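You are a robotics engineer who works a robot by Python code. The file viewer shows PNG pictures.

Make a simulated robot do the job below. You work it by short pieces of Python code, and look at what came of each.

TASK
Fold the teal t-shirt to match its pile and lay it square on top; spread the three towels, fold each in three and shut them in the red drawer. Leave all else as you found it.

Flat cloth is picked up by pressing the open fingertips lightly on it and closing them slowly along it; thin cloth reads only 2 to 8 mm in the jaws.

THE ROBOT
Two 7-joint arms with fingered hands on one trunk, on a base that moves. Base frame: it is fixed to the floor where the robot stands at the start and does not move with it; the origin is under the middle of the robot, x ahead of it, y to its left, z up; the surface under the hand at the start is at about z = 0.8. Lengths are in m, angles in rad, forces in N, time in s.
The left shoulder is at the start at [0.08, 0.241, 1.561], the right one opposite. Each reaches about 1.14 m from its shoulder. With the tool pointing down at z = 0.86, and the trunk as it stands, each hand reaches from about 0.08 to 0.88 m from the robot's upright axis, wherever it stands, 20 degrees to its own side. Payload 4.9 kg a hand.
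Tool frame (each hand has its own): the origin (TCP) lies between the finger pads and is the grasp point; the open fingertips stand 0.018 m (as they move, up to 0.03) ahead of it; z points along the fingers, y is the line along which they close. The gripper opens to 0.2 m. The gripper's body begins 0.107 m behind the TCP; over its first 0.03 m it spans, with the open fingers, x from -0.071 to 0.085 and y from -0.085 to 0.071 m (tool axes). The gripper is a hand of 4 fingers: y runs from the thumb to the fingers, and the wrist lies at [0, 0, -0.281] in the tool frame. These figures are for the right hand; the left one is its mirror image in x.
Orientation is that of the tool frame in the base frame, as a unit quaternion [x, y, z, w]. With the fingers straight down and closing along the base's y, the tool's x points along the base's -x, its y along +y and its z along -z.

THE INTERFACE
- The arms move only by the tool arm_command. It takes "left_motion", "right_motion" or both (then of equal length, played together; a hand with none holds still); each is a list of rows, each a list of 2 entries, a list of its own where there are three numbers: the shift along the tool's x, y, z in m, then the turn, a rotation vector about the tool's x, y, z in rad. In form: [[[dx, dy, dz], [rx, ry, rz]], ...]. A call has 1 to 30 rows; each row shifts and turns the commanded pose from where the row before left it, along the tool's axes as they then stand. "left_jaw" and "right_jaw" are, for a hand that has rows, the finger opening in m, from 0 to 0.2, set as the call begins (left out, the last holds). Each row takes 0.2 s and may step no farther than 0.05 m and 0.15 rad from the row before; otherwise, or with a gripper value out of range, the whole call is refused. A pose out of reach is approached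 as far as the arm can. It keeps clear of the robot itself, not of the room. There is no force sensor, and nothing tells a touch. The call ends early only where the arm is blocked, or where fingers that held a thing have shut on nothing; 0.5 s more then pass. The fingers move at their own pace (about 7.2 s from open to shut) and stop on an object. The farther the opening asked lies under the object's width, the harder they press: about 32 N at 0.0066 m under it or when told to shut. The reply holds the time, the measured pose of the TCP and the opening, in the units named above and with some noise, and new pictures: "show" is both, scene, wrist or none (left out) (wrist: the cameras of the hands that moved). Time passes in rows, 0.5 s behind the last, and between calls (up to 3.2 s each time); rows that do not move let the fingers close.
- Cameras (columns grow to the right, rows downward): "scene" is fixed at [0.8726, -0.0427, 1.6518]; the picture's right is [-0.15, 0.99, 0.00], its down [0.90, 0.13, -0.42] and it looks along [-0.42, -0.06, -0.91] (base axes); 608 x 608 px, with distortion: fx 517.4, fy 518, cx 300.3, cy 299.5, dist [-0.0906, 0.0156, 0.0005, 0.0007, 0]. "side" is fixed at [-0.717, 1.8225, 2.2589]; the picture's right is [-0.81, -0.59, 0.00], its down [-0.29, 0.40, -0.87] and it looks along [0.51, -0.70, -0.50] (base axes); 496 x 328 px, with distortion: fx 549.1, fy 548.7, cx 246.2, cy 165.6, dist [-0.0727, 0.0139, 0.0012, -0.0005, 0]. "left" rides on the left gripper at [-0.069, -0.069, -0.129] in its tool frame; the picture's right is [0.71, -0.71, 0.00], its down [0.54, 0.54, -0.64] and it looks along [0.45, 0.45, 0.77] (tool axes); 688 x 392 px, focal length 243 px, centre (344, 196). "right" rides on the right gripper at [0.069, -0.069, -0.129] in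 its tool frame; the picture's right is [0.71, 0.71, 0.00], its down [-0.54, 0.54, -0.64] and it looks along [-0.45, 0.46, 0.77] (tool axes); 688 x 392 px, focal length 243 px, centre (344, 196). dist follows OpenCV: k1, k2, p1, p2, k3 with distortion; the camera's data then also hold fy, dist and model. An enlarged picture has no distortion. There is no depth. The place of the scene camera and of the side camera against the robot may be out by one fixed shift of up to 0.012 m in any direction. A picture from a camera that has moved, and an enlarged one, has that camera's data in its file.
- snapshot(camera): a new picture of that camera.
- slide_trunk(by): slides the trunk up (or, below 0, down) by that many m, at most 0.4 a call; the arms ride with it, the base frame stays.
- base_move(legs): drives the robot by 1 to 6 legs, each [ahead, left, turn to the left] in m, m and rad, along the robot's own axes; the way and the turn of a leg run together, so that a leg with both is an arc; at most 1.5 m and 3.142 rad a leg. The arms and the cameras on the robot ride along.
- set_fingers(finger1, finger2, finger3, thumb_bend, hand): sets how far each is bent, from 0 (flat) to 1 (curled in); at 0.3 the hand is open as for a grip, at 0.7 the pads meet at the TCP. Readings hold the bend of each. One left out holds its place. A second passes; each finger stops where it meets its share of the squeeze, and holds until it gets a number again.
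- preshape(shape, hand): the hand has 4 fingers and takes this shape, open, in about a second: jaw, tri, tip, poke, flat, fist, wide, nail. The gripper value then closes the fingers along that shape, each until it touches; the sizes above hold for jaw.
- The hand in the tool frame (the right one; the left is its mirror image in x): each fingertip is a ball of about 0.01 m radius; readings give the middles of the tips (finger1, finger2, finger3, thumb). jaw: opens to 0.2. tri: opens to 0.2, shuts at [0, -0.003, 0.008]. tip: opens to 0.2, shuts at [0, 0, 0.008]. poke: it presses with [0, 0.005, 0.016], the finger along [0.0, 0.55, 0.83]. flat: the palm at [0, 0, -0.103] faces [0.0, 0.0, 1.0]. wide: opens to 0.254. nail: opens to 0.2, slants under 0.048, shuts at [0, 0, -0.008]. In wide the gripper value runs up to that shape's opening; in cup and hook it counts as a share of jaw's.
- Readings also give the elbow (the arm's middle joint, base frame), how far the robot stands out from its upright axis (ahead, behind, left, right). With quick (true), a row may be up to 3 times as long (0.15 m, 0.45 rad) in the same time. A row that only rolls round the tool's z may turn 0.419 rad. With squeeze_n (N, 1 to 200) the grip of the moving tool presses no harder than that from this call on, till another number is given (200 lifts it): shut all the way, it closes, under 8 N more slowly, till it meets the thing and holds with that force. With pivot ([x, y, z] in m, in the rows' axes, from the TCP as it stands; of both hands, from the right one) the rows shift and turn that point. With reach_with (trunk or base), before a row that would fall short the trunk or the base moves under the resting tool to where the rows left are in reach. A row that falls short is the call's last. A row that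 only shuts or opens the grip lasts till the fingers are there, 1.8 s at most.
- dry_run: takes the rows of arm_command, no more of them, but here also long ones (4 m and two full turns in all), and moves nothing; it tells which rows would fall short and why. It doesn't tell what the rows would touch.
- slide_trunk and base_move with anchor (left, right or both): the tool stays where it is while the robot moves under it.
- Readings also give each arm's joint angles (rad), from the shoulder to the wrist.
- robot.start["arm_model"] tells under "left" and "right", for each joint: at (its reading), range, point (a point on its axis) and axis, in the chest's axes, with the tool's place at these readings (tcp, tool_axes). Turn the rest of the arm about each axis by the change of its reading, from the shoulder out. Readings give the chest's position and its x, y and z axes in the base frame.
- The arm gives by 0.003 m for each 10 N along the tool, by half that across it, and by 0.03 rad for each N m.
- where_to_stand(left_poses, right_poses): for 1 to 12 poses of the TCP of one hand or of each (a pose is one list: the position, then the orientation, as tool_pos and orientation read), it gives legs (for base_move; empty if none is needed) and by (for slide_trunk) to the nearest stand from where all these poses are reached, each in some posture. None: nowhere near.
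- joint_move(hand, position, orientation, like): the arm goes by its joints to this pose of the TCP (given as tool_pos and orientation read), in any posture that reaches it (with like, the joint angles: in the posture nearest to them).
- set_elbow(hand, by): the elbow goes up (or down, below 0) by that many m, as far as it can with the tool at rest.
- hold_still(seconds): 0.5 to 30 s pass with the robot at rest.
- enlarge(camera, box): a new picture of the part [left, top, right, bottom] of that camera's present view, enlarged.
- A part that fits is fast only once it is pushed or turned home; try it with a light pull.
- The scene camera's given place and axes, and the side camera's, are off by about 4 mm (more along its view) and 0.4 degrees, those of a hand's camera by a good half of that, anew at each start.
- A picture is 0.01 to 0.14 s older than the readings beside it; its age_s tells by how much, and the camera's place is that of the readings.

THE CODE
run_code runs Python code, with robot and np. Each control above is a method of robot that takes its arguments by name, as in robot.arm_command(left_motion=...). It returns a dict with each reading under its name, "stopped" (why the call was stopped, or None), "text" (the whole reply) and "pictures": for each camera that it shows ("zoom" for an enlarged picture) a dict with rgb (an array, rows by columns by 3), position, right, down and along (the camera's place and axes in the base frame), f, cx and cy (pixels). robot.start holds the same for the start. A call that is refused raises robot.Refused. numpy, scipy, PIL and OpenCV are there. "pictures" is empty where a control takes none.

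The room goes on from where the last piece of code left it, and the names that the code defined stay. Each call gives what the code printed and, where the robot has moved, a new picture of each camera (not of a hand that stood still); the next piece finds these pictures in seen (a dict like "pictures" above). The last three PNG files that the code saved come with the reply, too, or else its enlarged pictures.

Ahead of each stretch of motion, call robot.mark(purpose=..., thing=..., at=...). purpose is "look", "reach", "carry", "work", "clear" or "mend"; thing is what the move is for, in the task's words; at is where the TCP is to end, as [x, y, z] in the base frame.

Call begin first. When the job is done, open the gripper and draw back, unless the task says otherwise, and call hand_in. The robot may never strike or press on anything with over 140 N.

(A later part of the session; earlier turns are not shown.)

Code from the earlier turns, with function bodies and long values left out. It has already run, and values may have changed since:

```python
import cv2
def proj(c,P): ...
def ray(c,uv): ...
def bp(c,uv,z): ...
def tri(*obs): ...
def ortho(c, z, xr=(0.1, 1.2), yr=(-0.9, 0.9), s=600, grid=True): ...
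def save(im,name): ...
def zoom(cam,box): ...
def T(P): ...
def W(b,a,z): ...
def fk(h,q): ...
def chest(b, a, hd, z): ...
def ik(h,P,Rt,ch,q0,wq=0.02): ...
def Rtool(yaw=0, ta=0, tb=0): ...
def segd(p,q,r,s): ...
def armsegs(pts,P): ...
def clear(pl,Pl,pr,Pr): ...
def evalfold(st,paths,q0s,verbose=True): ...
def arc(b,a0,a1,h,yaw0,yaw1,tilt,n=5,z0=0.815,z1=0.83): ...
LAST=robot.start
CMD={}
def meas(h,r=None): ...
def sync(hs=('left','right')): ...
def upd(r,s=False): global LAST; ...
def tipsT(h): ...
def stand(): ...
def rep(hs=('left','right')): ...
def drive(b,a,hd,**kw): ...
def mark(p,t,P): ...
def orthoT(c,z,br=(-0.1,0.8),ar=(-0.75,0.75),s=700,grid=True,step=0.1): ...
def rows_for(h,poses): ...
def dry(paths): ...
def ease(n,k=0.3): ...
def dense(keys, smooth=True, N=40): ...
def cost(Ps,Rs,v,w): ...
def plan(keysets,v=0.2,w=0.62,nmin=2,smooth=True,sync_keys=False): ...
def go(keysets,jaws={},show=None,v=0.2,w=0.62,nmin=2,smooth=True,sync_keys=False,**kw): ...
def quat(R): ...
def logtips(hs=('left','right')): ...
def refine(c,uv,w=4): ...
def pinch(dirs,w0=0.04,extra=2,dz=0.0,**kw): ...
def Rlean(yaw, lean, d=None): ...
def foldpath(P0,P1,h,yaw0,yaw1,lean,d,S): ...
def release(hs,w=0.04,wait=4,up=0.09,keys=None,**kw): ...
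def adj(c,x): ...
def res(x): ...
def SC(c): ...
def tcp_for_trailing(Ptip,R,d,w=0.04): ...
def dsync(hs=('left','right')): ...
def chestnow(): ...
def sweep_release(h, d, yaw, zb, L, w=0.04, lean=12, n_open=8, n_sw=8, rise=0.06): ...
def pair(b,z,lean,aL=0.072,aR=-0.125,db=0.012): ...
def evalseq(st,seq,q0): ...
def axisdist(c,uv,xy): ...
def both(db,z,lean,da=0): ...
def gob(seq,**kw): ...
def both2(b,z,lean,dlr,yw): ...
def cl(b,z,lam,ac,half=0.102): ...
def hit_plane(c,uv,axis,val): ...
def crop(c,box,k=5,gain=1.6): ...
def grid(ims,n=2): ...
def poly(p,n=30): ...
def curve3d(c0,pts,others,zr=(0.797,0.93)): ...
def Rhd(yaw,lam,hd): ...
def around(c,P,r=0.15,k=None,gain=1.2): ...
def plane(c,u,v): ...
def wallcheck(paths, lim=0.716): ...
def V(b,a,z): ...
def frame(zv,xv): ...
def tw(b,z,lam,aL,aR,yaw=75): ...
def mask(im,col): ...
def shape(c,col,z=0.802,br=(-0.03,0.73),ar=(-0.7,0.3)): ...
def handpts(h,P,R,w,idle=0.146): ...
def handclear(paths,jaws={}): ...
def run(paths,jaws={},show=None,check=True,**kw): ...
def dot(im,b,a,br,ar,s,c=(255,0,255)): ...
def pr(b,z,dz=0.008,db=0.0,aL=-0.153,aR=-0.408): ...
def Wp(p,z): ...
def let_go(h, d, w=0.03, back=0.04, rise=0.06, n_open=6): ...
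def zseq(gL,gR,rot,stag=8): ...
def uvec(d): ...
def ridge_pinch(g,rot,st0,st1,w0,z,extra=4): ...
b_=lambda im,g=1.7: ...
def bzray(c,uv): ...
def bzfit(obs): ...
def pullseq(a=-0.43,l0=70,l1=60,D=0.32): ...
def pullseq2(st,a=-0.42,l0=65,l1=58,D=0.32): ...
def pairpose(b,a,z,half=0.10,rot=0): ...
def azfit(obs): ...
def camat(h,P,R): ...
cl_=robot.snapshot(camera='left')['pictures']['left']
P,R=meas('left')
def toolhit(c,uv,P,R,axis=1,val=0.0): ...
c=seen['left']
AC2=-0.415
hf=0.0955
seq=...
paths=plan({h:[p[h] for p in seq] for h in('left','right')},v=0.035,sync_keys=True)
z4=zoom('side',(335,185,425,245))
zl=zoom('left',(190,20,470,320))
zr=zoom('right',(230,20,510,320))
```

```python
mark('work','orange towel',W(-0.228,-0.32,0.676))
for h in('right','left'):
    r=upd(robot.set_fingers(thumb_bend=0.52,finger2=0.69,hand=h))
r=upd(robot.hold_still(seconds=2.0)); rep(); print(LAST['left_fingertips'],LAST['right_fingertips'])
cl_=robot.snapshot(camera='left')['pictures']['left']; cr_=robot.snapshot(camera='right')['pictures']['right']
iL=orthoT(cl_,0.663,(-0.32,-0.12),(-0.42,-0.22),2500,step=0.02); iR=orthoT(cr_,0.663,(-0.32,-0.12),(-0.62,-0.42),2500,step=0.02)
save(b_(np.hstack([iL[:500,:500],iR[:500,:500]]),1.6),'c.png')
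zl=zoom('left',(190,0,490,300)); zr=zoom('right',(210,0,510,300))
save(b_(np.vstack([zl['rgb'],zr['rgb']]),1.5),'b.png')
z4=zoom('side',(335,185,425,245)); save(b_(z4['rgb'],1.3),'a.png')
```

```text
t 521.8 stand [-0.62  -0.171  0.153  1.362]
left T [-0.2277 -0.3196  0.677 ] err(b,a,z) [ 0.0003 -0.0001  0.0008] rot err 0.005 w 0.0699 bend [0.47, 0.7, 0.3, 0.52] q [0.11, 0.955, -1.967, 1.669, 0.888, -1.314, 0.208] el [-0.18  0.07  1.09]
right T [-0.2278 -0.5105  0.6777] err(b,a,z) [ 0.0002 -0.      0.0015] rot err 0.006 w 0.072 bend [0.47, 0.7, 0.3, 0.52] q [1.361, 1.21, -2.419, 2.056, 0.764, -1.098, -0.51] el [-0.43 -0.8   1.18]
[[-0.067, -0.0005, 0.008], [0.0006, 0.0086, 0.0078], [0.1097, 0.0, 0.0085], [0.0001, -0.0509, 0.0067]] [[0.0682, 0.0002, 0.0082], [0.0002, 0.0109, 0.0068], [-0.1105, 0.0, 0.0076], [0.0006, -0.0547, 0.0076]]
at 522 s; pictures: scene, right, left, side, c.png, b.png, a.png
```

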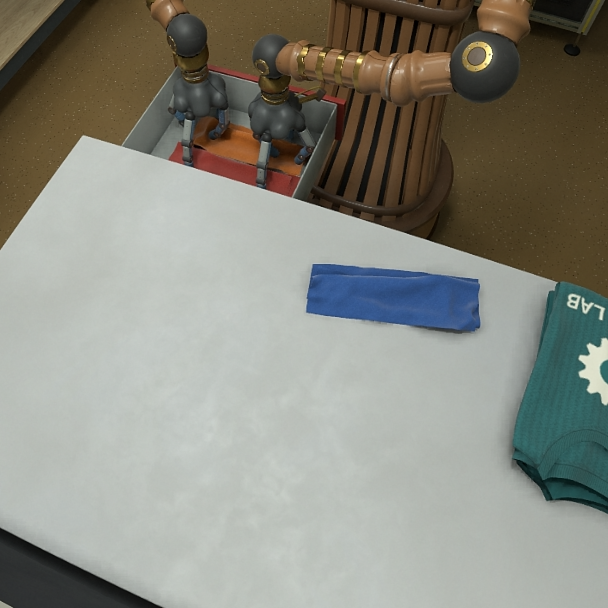

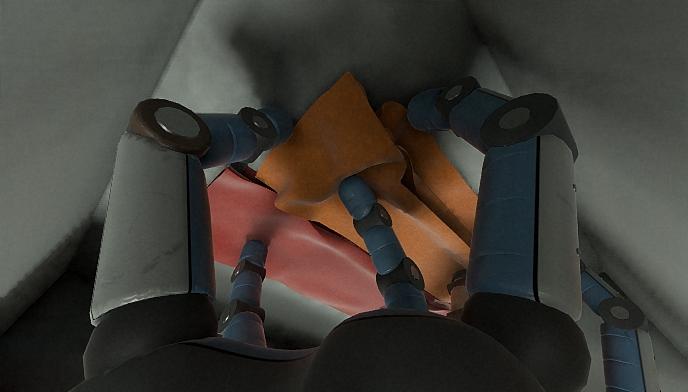

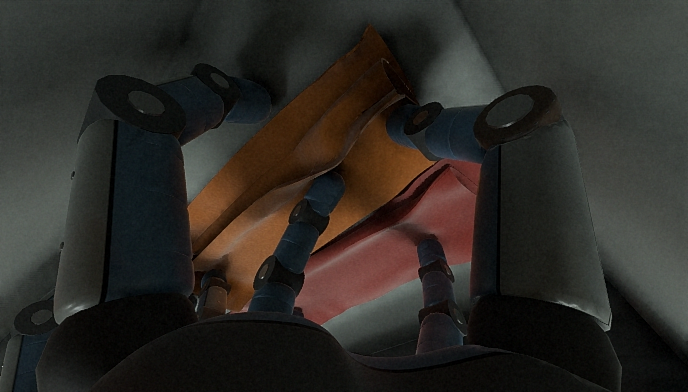

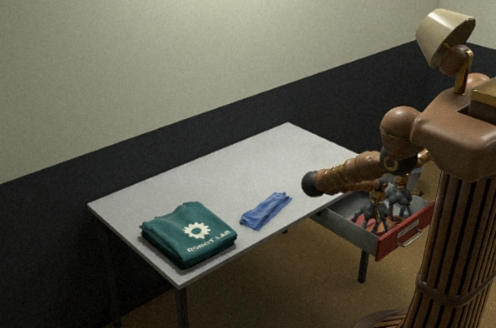

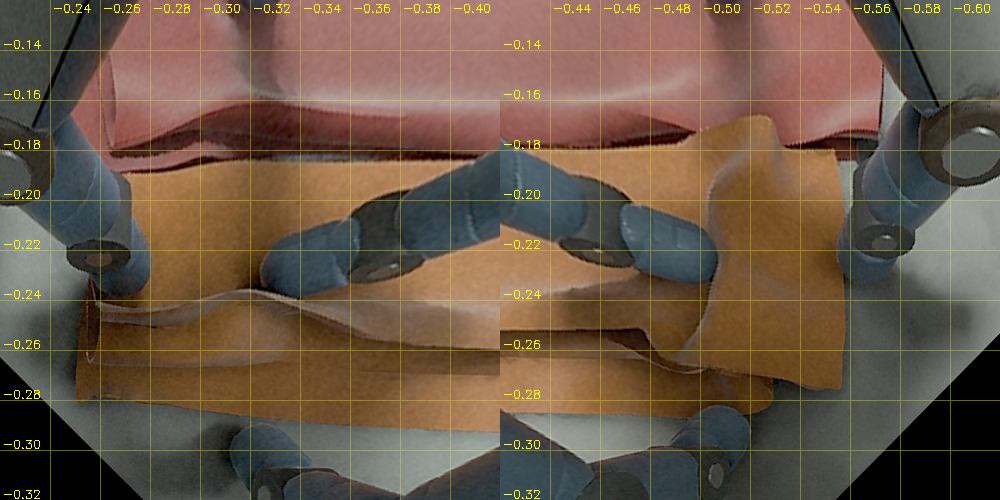

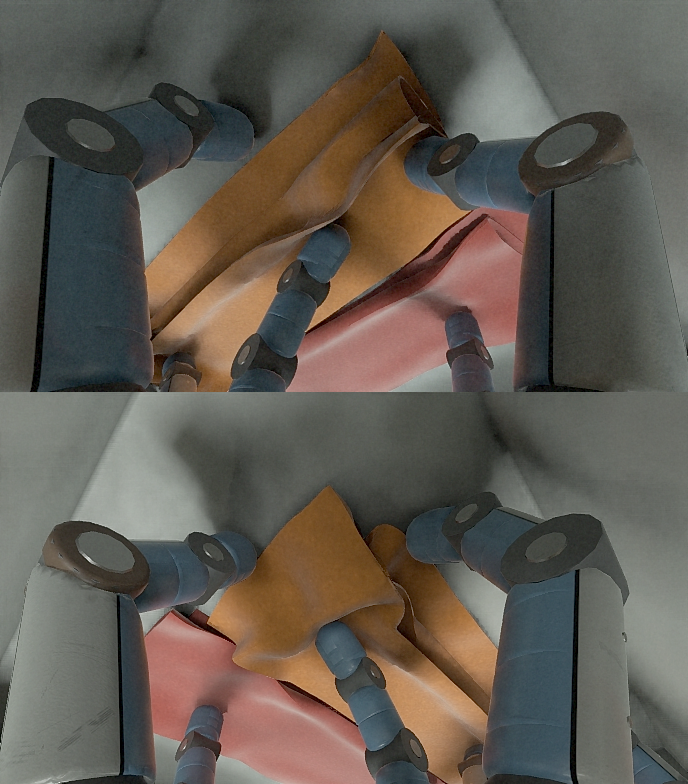

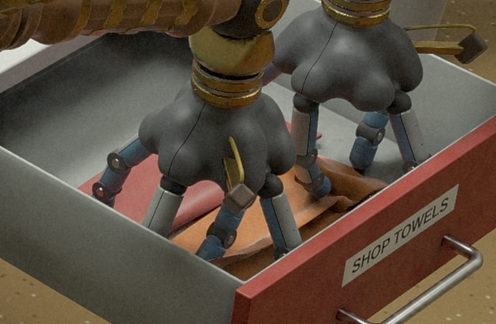

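```python
zr=zoom('right',(240,50,460,240)); save(b_(zr['rgb'],1.7),'a.png')
z1=zoom('scene',(175,100,255,180)); save(b_(z1['rgb'],1.4),'b.png')
z4=zoom('side',(378,205,418,232)); zl=zoom('left',(170,220,290,330))
save(np.vstack([b_(cv2.resize(z4['rgb'],(688,449)),1.4),b_(zl['rgb'],1.7)]),'c.png')
```

```text
at 522 s; pictures: a.png, b.png, c.png
```

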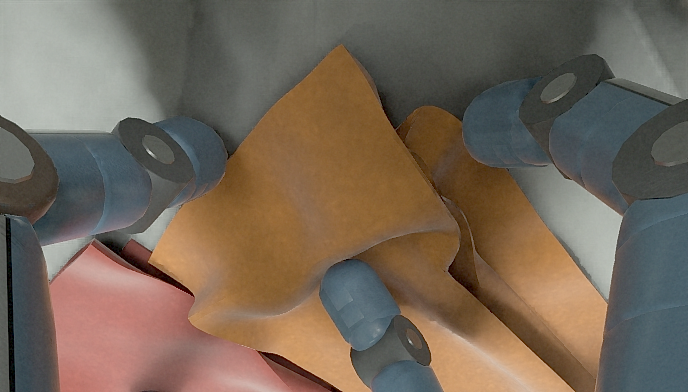

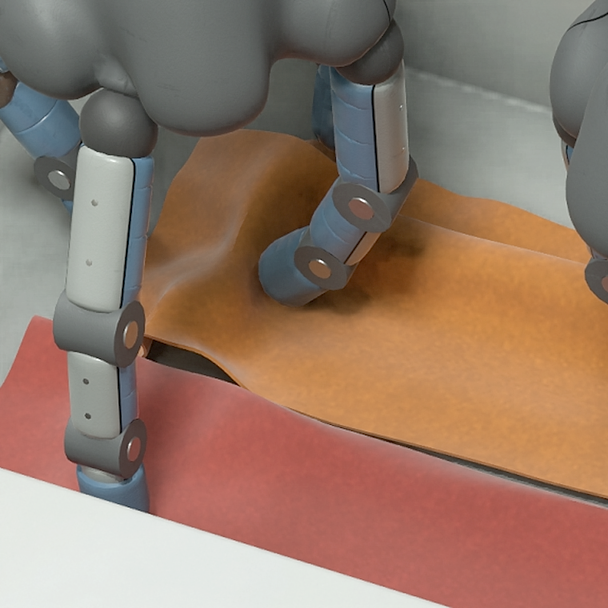

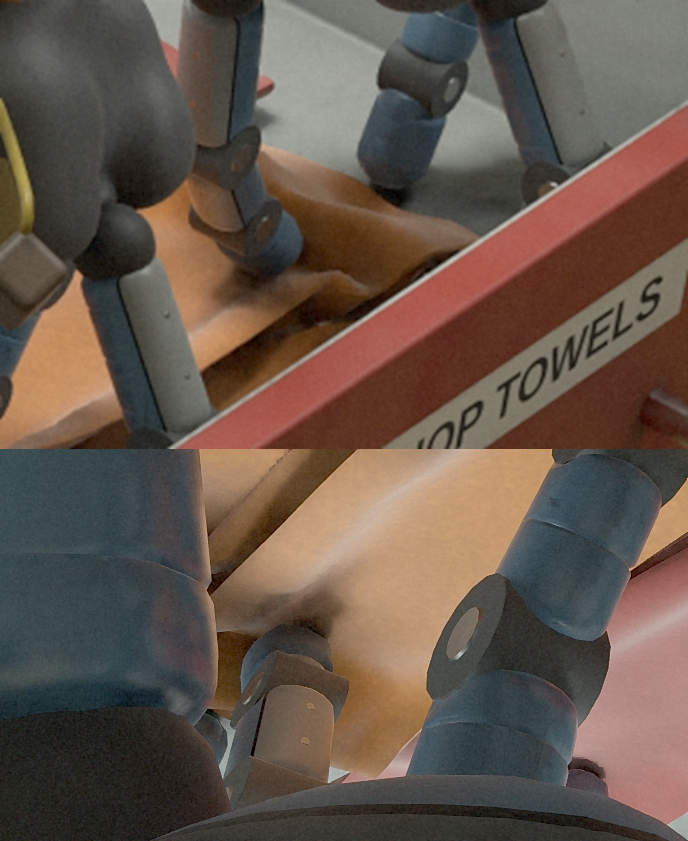

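```python
mark('work','orange towel',W(-0.13,-0.32,0.677))
ref=SC(robot.snapshot(camera='scene')['pictures']['scene'])
def slidepose(b): return {'left':(W(b,AC2+0.0955,0.6764),Rtool(180)),'right':(W(b,AC2-0.0955,0.6768),Rtool(0))}
LAST['left_width']=0.003; LAST['right_width']=0.003
r=gob([slidepose(-0.200)],v=0.04,show='both'); rep()
now=SC(r['pictures']['scene'])
save(np.hstack([cv2.resize(c['rgb'][50:220,120:360],None,fx=2.5,fy=2.5,interpolation=cv2.INTER_CUBIC) for c in(ref,now)]),'a.png')
iL=orthoT(r['pictures']['left'],0.663,(-0.32,-0.02),(-0.42,-0.22),2000,step=0.02); iR=orthoT(r['pictures']['right'],0.663,(-0.32,-0.02),(-0.62,-0.42),2000,step=0.02)
save(b_(np.hstack([iL[:600,:400],iR[:600,:400]]),1.6),'c.png')
```

```text
t 523.2 stand [-0.62  -0.171  0.153  1.363]
left T [-0.2004 -0.3192  0.6773] err(b,a,z) [-0.0004  0.0003  0.0009] rot err 0.007 w 0.0706 bend [0.47, 0.7, 0.3, 0.52] q [0.106, 0.974, -1.951, 1.62, 0.923, -1.292, 0.157] el [-0.18  0.07  1.1 ]
right T [-0.2004 -0.5109  0.678 ] err(b,a,z) [-0.0004 -0.0004  0.0012] rot err 0.006 w 0.072 bend [0.47, 0.7, 0.3, 0.52] q [1.316, 1.206, -2.374, 2.005, 0.815, -1.096, -0.536] el [-0.41 -0.8   1.18]
at 523 s; pictures: scene, right, left, side, a.png, c.png
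```

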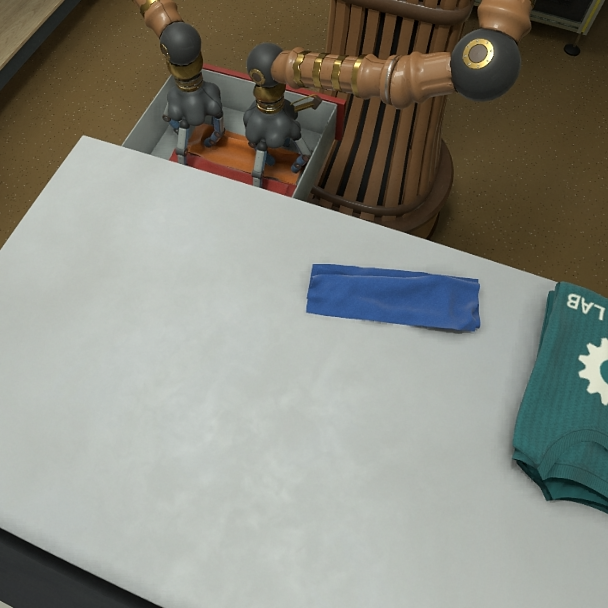

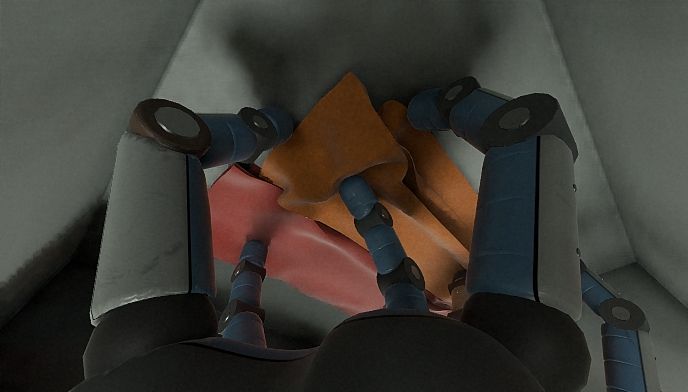

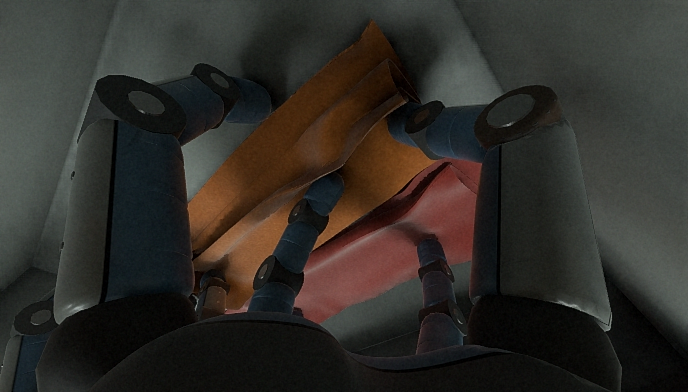

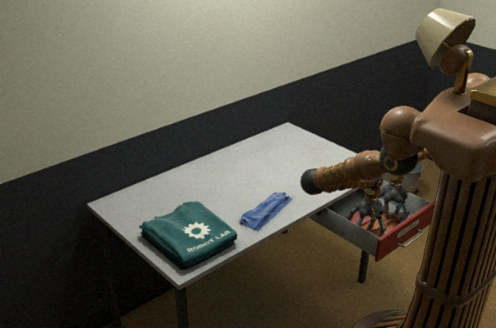

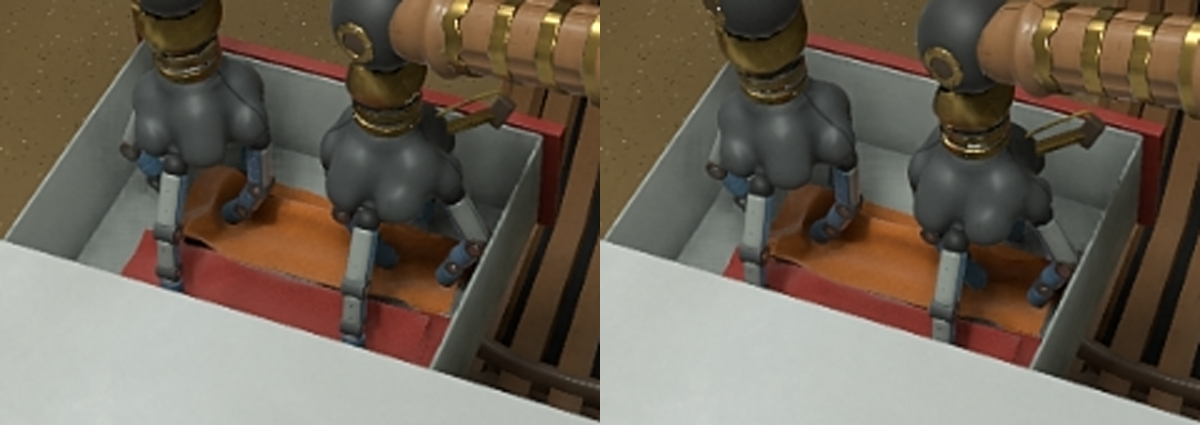

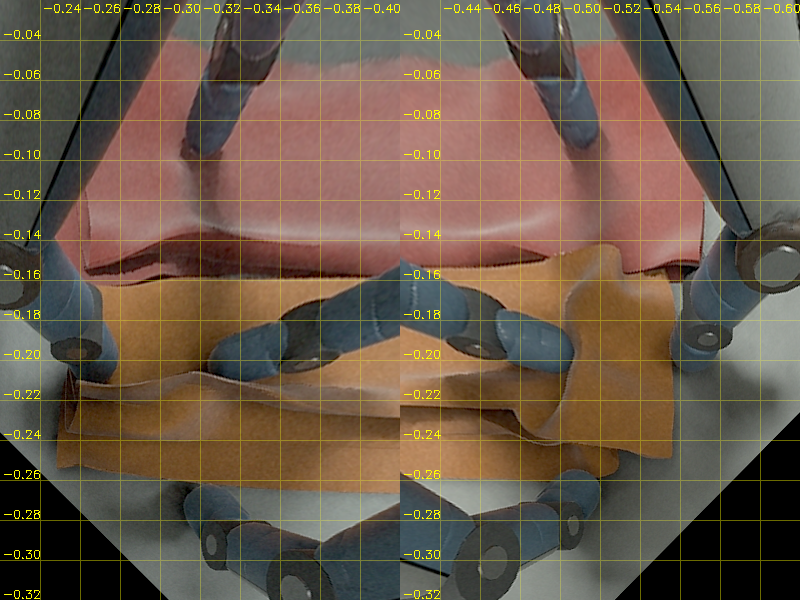

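```python
LAST['left_width']=0.003; LAST['right_width']=0.003
r=gob([slidepose(-0.133)],v=0.06); rep()
mark('clear','orange towel',W(-0.17,-0.32,0.86))
LAST['left_width']=0.003; LAST['right_width']=0.003
seq=[pairpose(-0.1335,AC2,0.685,0.0955),pairpose(-0.139,AC2,0.696,0.0955),pairpose(-0.147,AC2,0.712,0.0955),pairpose(-0.165,AC2,0.75,0.096),pairpose(-0.172,AC2,0.81,0.098),pairpose(-0.16,AC2+0.01,0.865,0.10)]
paths=plan({h:[p[h] for p in seq] for h in('left','right')},v=0.11,sync_keys=True)
r=run(paths,show='both'); rep(); S36=dict(r['pictures'])
iL=orthoT(S36['left'],0.663,(-0.30,0.06),(-0.65,-0.19),1400,step=0.05); iR=orthoT(S36['right'],0.663,(-0.30,0.06),(-0.65,-0.19),1400,step=0.05)
save(b_(np.hstack([iL,iR]),1.5),'b.png')
z4=zoom('side',(325,180,425,245)); save(b_(z4['rgb'],1.3),'a.png')
zr=zoom('right',(230,20,500,260)); save(b_(zr['rgb'],1.6),'c.png')
```

```text
t 525.1 stand [-0.62  -0.171  0.153  1.362]
left T [-0.1332 -0.3194  0.6772] err(b,a,z) [-0.0002  0.0001  0.0008] rot err 0.007 w 0.0706 bend [0.47, 0.7, 0.3, 0.52] q [0.091, 1.005, -1.897, 1.484, 1.0, -1.255, 0.014] el [-0.17  0.06  1.11]
right T [-0.133  -0.511   0.6781] err(b,a,z) [-0.     -0.0005  0.0013] rot err 0.007 w 0.072 bend [0.47, 0.7, 0.3, 0.52] q [1.211, 1.197, -2.271, 1.873, 0.932, -1.091, -0.613] el [-0.37 -0.78  1.17]
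t 527.9 stand [-0.62  -0.171  0.153  1.362]
left T [-0.1601 -0.3047  0.8643] err(b,a,z) [-0.0001  0.0003 -0.0007] rot err 0.004 w 0.0718 bend [0.47, 0.69, 0.3, 0.52] q [0.188, 1.194, -1.773, 1.892, 1.143, -1.51, 0.187] el [-0.13  0.11  1.19]
right T [-0.1598 -0.5062  0.8658] err(b,a,z) [ 0.0002 -0.0012  0.0008] rot err 0.007 w 0.072 bend [0.47, 0.69, 0.3, 0.52] q [1.3, 1.44, -2.077, 2.265, 1.126, -1.285, -0.508] el [-0.39 -0.83  1.28]
at 528 s; pictures: scene, right, left, side, b.png, a.png, c.png
```

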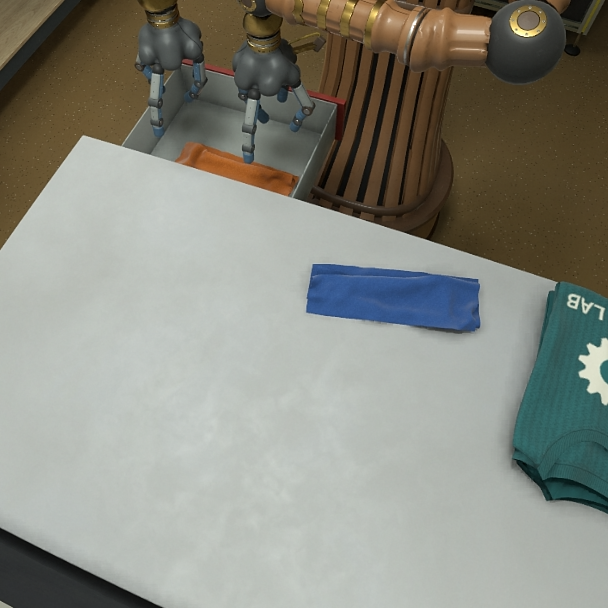

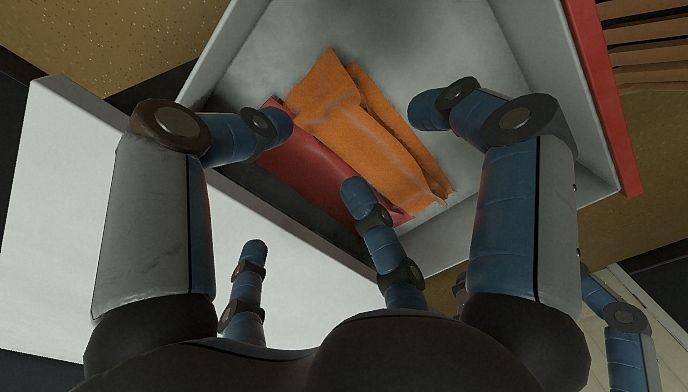

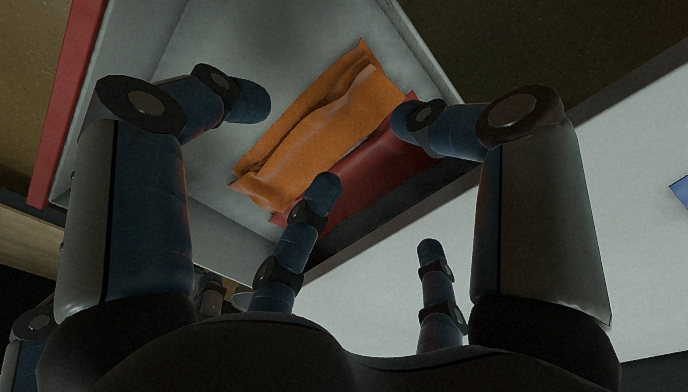

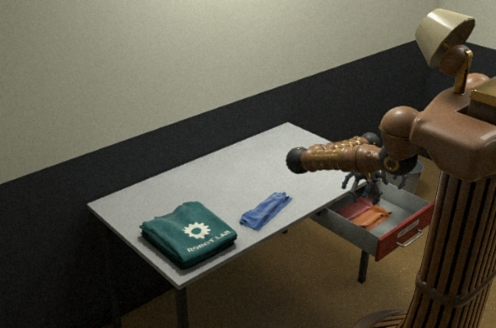

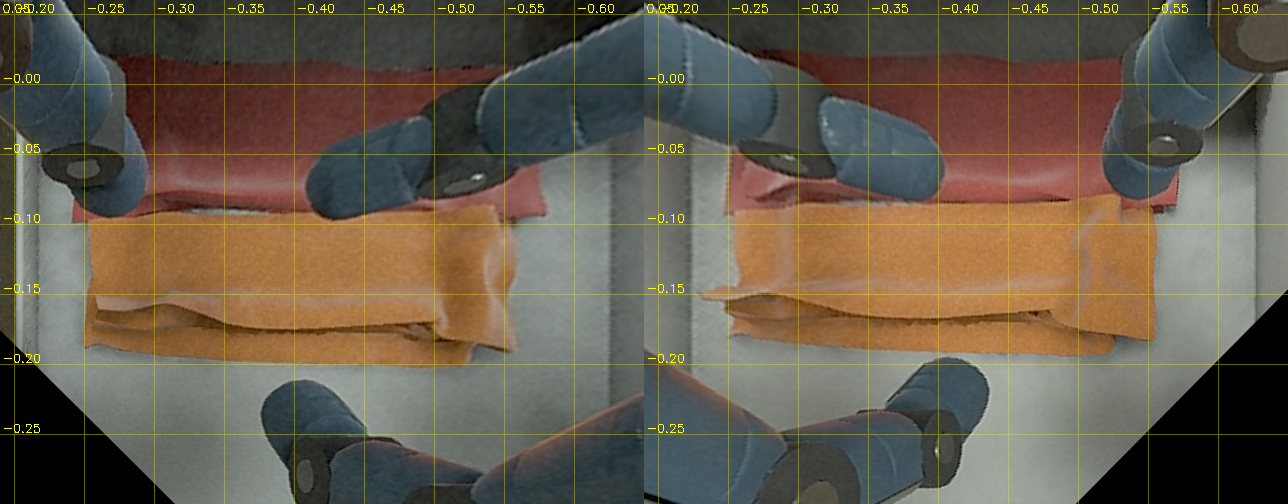

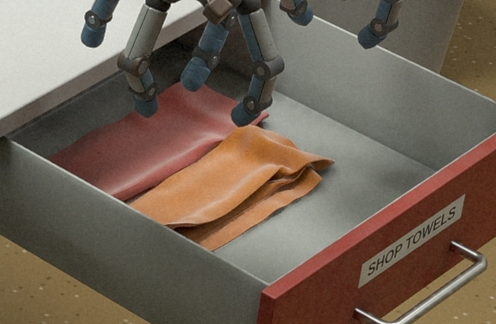

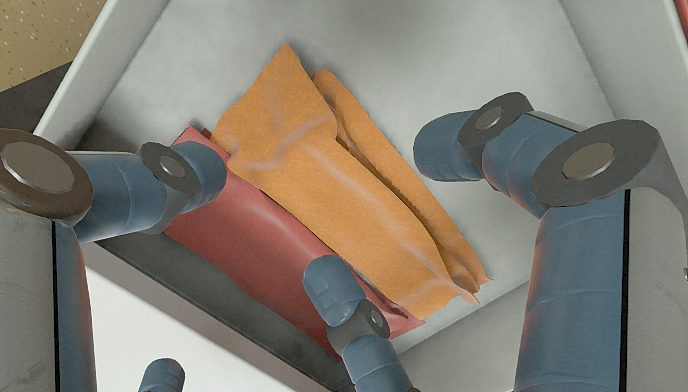

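```python
z4=zoom('side',(370,200,400,222)); zl=zoom('left',(210,140,310,230)); zr=zoom('right',(280,35,390,135)); z1=zoom('scene',(170,130,220,180))
save(b_(z4['rgb'],1.4),'a.png'); save(b_(np.vstack([zl['rgb'],zr['rgb']]),1.7),'b.png'); save(b_(z1['rgb'],1.4),'c.png')
```

```text
at 528 s; pictures: a.png, b.png, c.png
```

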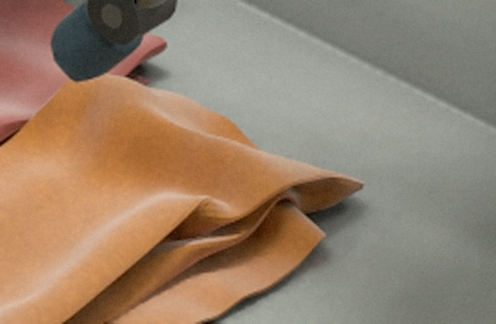

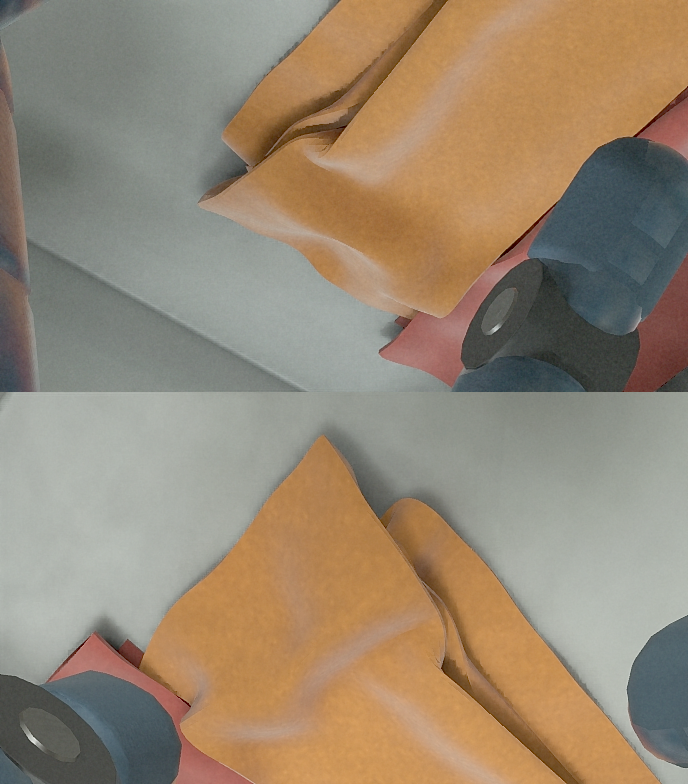

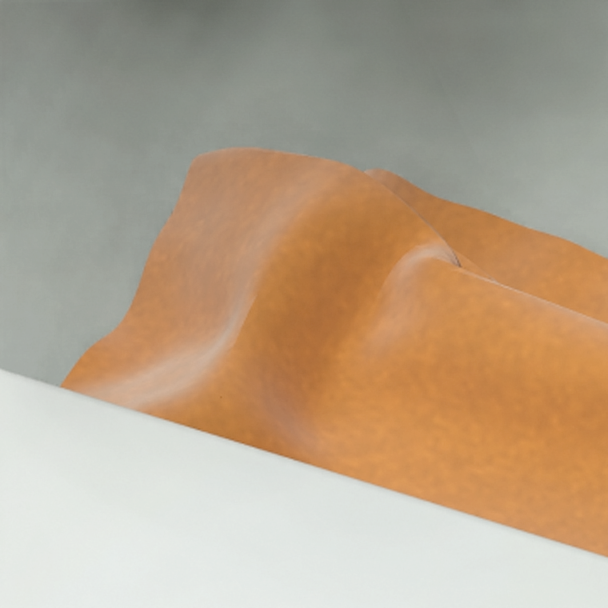

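```python
g={'left':np.array([0.081,0.159]),'right':np.array([0.137,-0.052])}
q0={h:np.array(LAST[h+'_joint angles']) for h in g}; s0=stand()
evalseq((s0[0],s0[1],0,1.362),[{h:(Wp(g[h],z),Rtool(194 if h=='left' else 14)) for h in g} for z in (0.87,0.819)],q0)
mark('reach','blue towel',Wp(g['left'],0.87))
LAST['left_width']=0.04; LAST['right_width']=0.04
keys={'left':[(W(-0.10,-0.19,0.895),Rtool(183)),(W(0.02,0.04,0.895),Rtool(190)),(Wp(g['left'],0.872),Rtool(194))],
      'right':[(W(-0.088,-0.398,0.895),Rtool(3)),(W(0.058,-0.172,0.895),Rtool(10)),(Wp(g['right'],0.872),Rtool(14))]}
r=go(keys,jaws={'left':0.04,'right':0.04},v=0.22,sync_keys=True,show='both'); rep()
iL=orthoT(r['pictures']['left'],0.806,(-0.02,0.18),(0.05,0.25),2500,step=0.02); iR=orthoT(r['pictures']['right'],0.806,(0.04,0.24),(-0.15,0.05),2500,step=0.02)
iL=b_(iL,1.5); iR=b_(iR,1.5)
for t in tipsT('left')[[1,3]]: dot(iL,t[0],t[1],(-0.02,0.18),(0.05,0.25),2500)
for t in tipsT('right')[[1,3]]: dot(iR,t[0],t[1],(0.04,0.24),(-0.15,0.05),2500)
save(np.hstack([iL[:500,:500],iR[:500,:500]]),'a.png')
```

```text
0 clr 0.218 l e0.000 q[ 0.93  1.31 -1.77  1.59  1.3  -1.38 -0.62] el[-0.25  0.39  1.24] r e0.000 q[-0.    1.34 -1.72  0.99  1.46 -1.32 -0.79] el[-0.11 -0.37  1.26]
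1 clr 0.218 l e0.000 q[ 0.92  1.25 -1.82  1.52  1.25 -1.33 -0.64] el[-0.25  0.38  1.21] r e0.000 q[-0.04  1.28 -1.74  0.89  1.45 -1.26 -0.84] el[-0.12 -0.35  1.23]
t 532.3 stand [-0.62  -0.171  0.153  1.362]
left T [0.0804 0.1586 0.8715] err(b,a,z) [-0.0006 -0.0004 -0.0005] rot err 0.005 w 0.0388 bend [0.0, 0.62, 0.0, 0.62] q [0.939, 1.34, -1.796, 1.623, 1.316, -1.36, -0.59] el [-0.25  0.4   1.25]
right T [ 0.137  -0.0523  0.8713] err(b,a,z) [-0.     -0.0003 -0.0007] rot err 0.006 w 0.04 bend [0.0, 0.62, 0.0, 0.62] q [0.028, 1.319, -1.663, 1.044, 1.389, -1.367, -0.761] el [-0.11 -0.38  1.25]
at 532 s; pictures: scene, right, left, side, a.png
```

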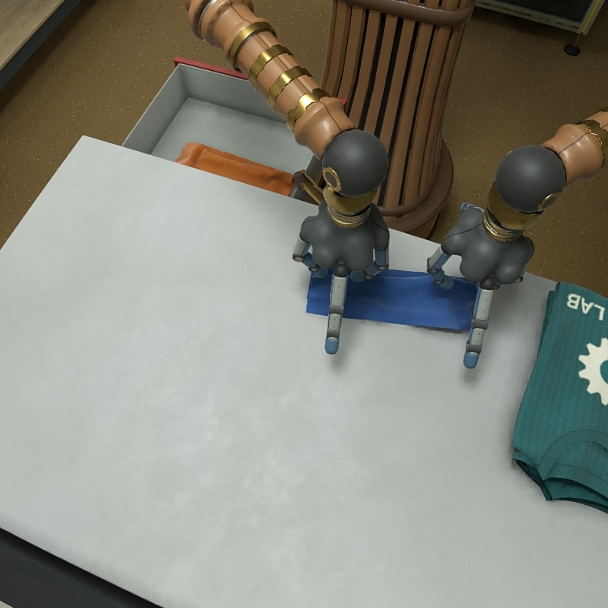

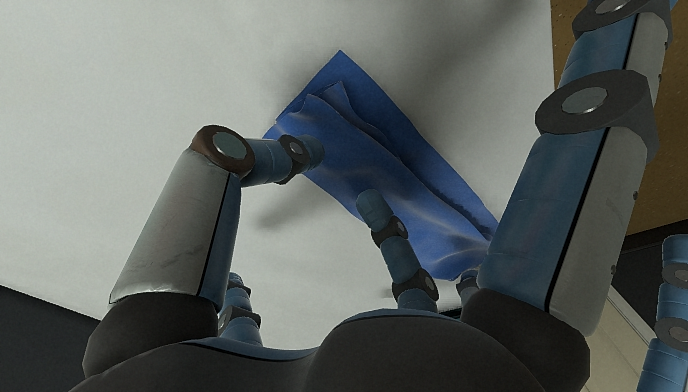

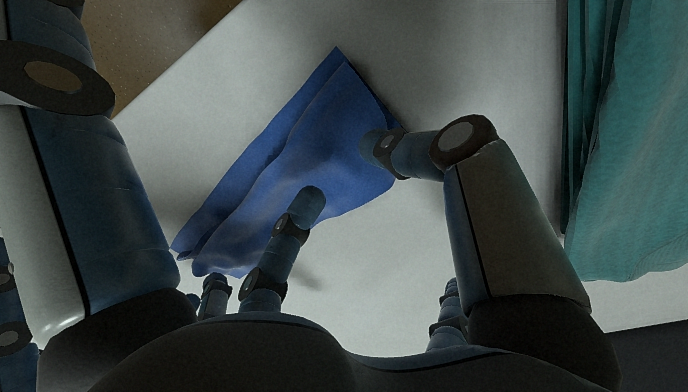

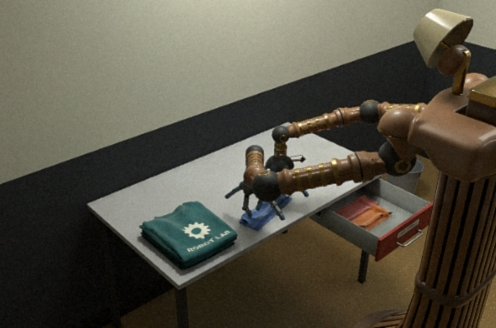

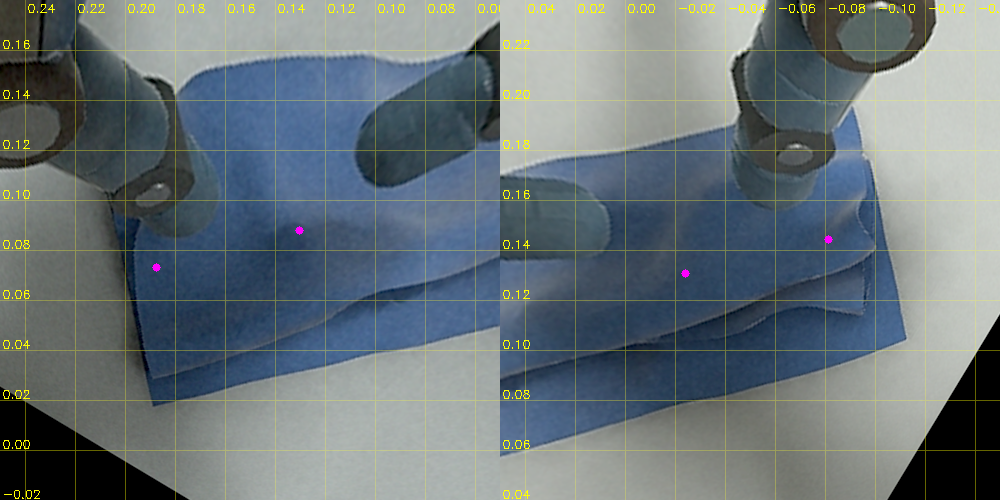

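```python
g={'left':np.array([0.083,0.154]),'right':np.array([0.141,-0.050])}
mark('reach','blue towel',Wp(g['left'],0.819))
r=go({'left':[(Wp(g['left'],0.819),Rtool(194))],'right':[(Wp(g['right'],0.8197),Rtool(14))]},v=0.1); rep()
e_=uvec(104)
r=pinch({'left':tuple(-e_),'right':tuple(e_)},w0=0.04,extra=4,squeeze_n=10); rep()
mark('carry','blue towel',W(-0.228,-0.325,0.677))
ev=V(e_[0],e_[1],0)
r=go({'left':[(CMD['left'][0]+V(0,0,0.03)+ev*0.001,CMD['left'][1]),(CMD['left'][0]+V(0,0,0.07)+ev*0.004,CMD['left'][1])],'right':[(CMD['right'][0]+V(0,0,0.03)-ev*0.001,CMD['right'][1]),(CMD['right'][0]+V(0,0,0.07)-ev*0.004,CMD['right'][1])]},v=0.1,show='both'); rep()
z4=zoom('side',(225,170,315,230)); save(b_(z4['rgb'],1.4),'a.png')
z1=zoom('scene',(280,200,520,380)); save(b_(z1['rgb'],1.3),'b.png')
zl=zoom('left',(170,20,470,330)); zr=zoom('right',(230,20,530,330))
save(b_(np.vstack([zl['rgb'],zr['rgb']]),1.6),'c.png')
```

```text
t 533.6 stand [-0.62  -0.171  0.153  1.362]
left T [0.0825 0.1541 0.8209] err(b,a,z) [-0.0005  0.0001  0.0019] rot err 0.006 w 0.0393 bend [0.0, 0.62, 0.0, 0.62] q [0.908, 1.285, -1.841, 1.55, 1.271, -1.302, -0.606] el [-0.25  0.38  1.23]
right T [ 0.1403 -0.0507  0.8216] err(b,a,z) [-0.0007 -0.0007  0.0019] rot err 0.007 w 0.0402 bend [0.0, 0.62, 0.0, 0.62] q [-0.023, 1.269, -1.689, 0.929, 1.382, -1.299, -0.82] el [-0.11 -0.36  1.22]
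t 536.3 stand [-0.62  -0.171  0.153  1.361]
left T [0.0877 0.1371 0.8221] err(b,a,z) [0.0003 0.0006 0.0031] rot err 0.006 w 0.0 bend [0.19, 0.69, 0.18, 0.7] q [0.88, 1.278, -1.829, 1.543, 1.267, -1.311, -0.585] el [-0.24  0.37  1.22]
right T [ 0.1367 -0.0334  0.8222] err(b,a,z) [ 0.0001 -0.0008  0.0025] rot err 0.007 w 0.0 bend [0.2, 0.7, 0.21, 0.7] q [-0.056, 1.265, -1.676, 0.902, 1.381, -1.3, -0.813] el [-0.12 -0.35  1.22]
t 537.7 stand [-0.62  -0.171  0.153  1.362]
left T [0.0859 0.1401 0.8889] err(b,a,z) [-0.0005 -0.0003 -0.0001] rot err 0.005 w 0.0 bend [0.26, 0.69, 0.26, 0.7] q [0.909, 1.356, -1.773, 1.632, 1.333, -1.381, -0.56] el [-0.24  0.39  1.26]
right T [ 0.1373 -0.0367  0.89  ] err(b,a,z) [-0.0003 -0.0003  0.0003] rot err 0.007 w 0.0 bend [0.26, 0.7, 0.26, 0.7] q [0.002, 1.347, -1.662, 1.035, 1.414, -1.375, -0.757] el [-0.1  -0.37  1.26]
at 538 s; pictures: scene, right, left, side, a.png, b.png, c.png
```

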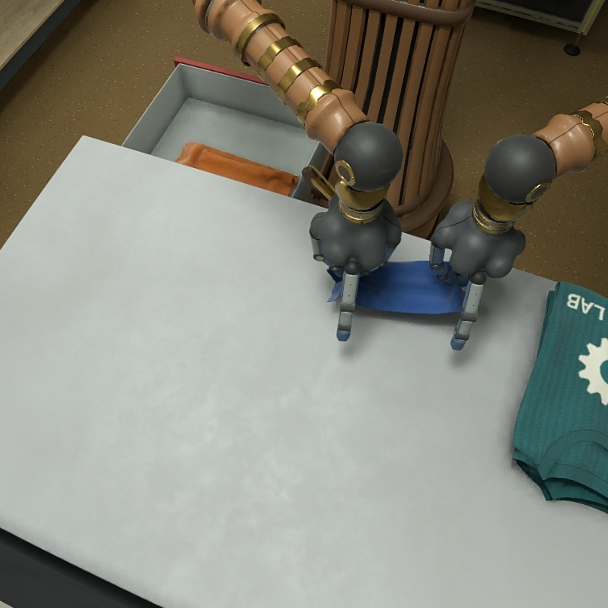

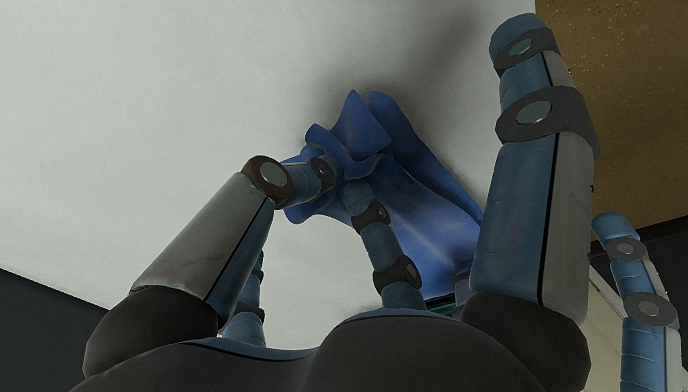

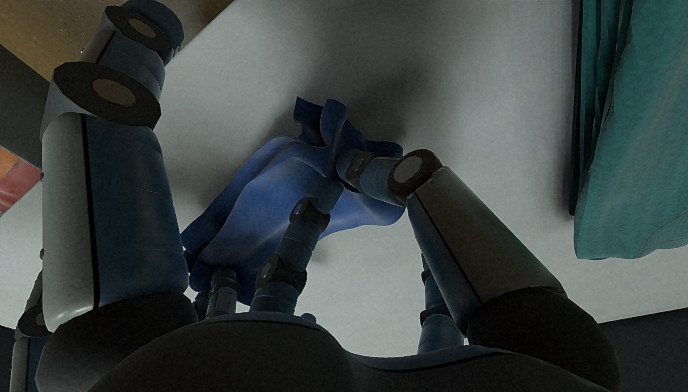

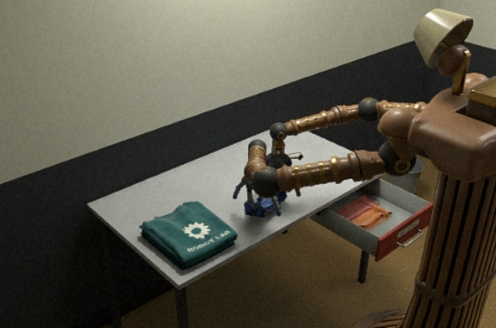

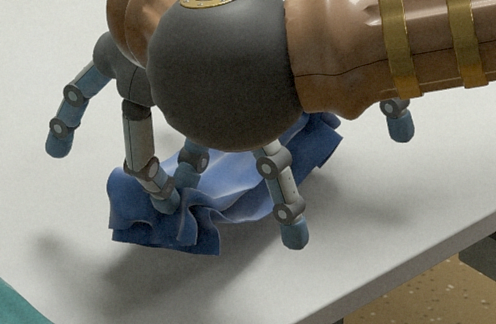

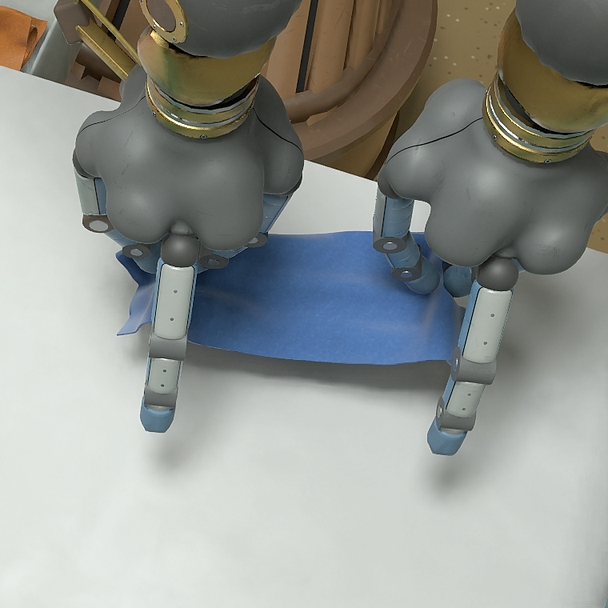

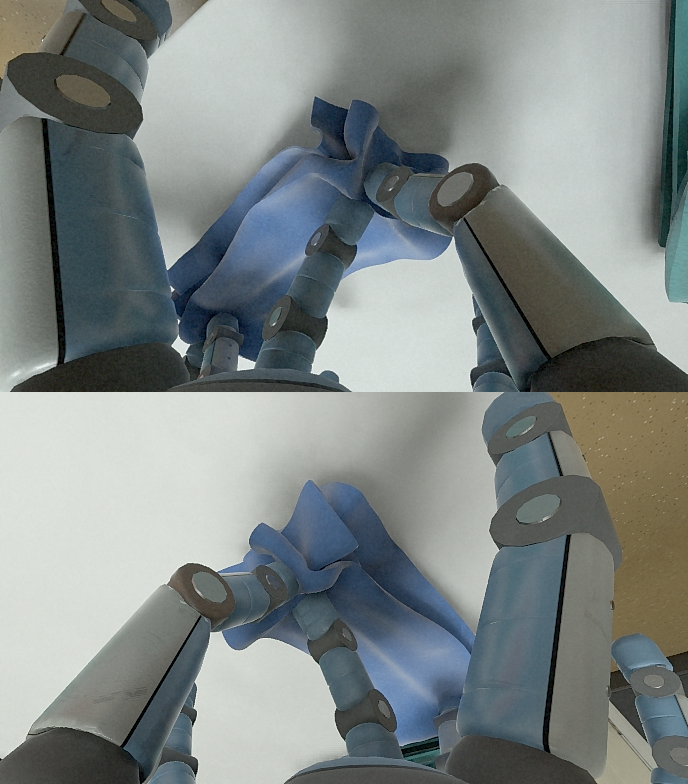

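```python
for h in('left','right'):
    r=upd(robot.set_fingers(finger1=0.47,finger3=0.0,hand=h))
LAST['left_width']=0.003; LAST['right_width']=0.003
def tp(b,aR,zR,dz,lR,lL,sep=0.183): 
    return {'right':(W(b,aR,zR),Rlean(0,lR,(0,-1))),'left':(W(b,aR+np.sqrt(sep**2-dz**2),zR+dz),Rlean(180,lL,(0,-1)))}
seq=[pairpose(0.05,-0.10,0.90,0.0915,10),pairpose(-0.07,-0.32,0.895,0.0915,3),tp(-0.19,-0.515,0.855,0.01,6,5),tp(-0.227,-0.533,0.795,0.025,15,9),tp(-0.228,-0.535,0.728,0.035,20,11)]
paths=plan({h:[p[h] for p in seq] for h in('left','right')},v=0.17,sync_keys=True); print(handclear(paths),len(paths['left']))
r=run(paths,show='both'); rep()
z4=zoom('side',(335,180,435,246)); save(b_(z4['rgb'],1.4),'a.png')
z1=zoom('scene',(160,60,340,200)); save(b_(z1['rgb'],1.4),'b.png')
zl=zoom('left',(170,20,470,330)); zr=zoom('right',(230,20,530,330))
save(b_(np.vstack([zl['rgb'],zr['rgb']]),1.6),'c.png')
```

```text
0.006625301450997836 28
t 547.5 stand [-0.62  -0.171  0.153  1.362]
left T [-0.2283 -0.3559  0.7623] err(b,a,z) [-0.0003 -0.0005 -0.0007] rot err 0.005 w 0.0531 bend [0.47, 0.69, 0.11, 0.7] q [0.19, 1.016, -1.916, 1.864, 0.888, -1.257, 0.246] el [-0.17  0.1   1.12]
right T [-0.2282 -0.5362  0.7285] err(b,a,z) [-0.0002 -0.0012  0.0005] rot err 0.005 w 0.0536 bend [0.47, 0.7, 0.01, 0.7] q [1.161, 1.258, -2.414, 2.155, 0.691, -1.475, -0.225] el [-0.35 -0.78  1.2 ]
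at 547 s; pictures: scene, right, left, side, a.png, b.png, c.png
```

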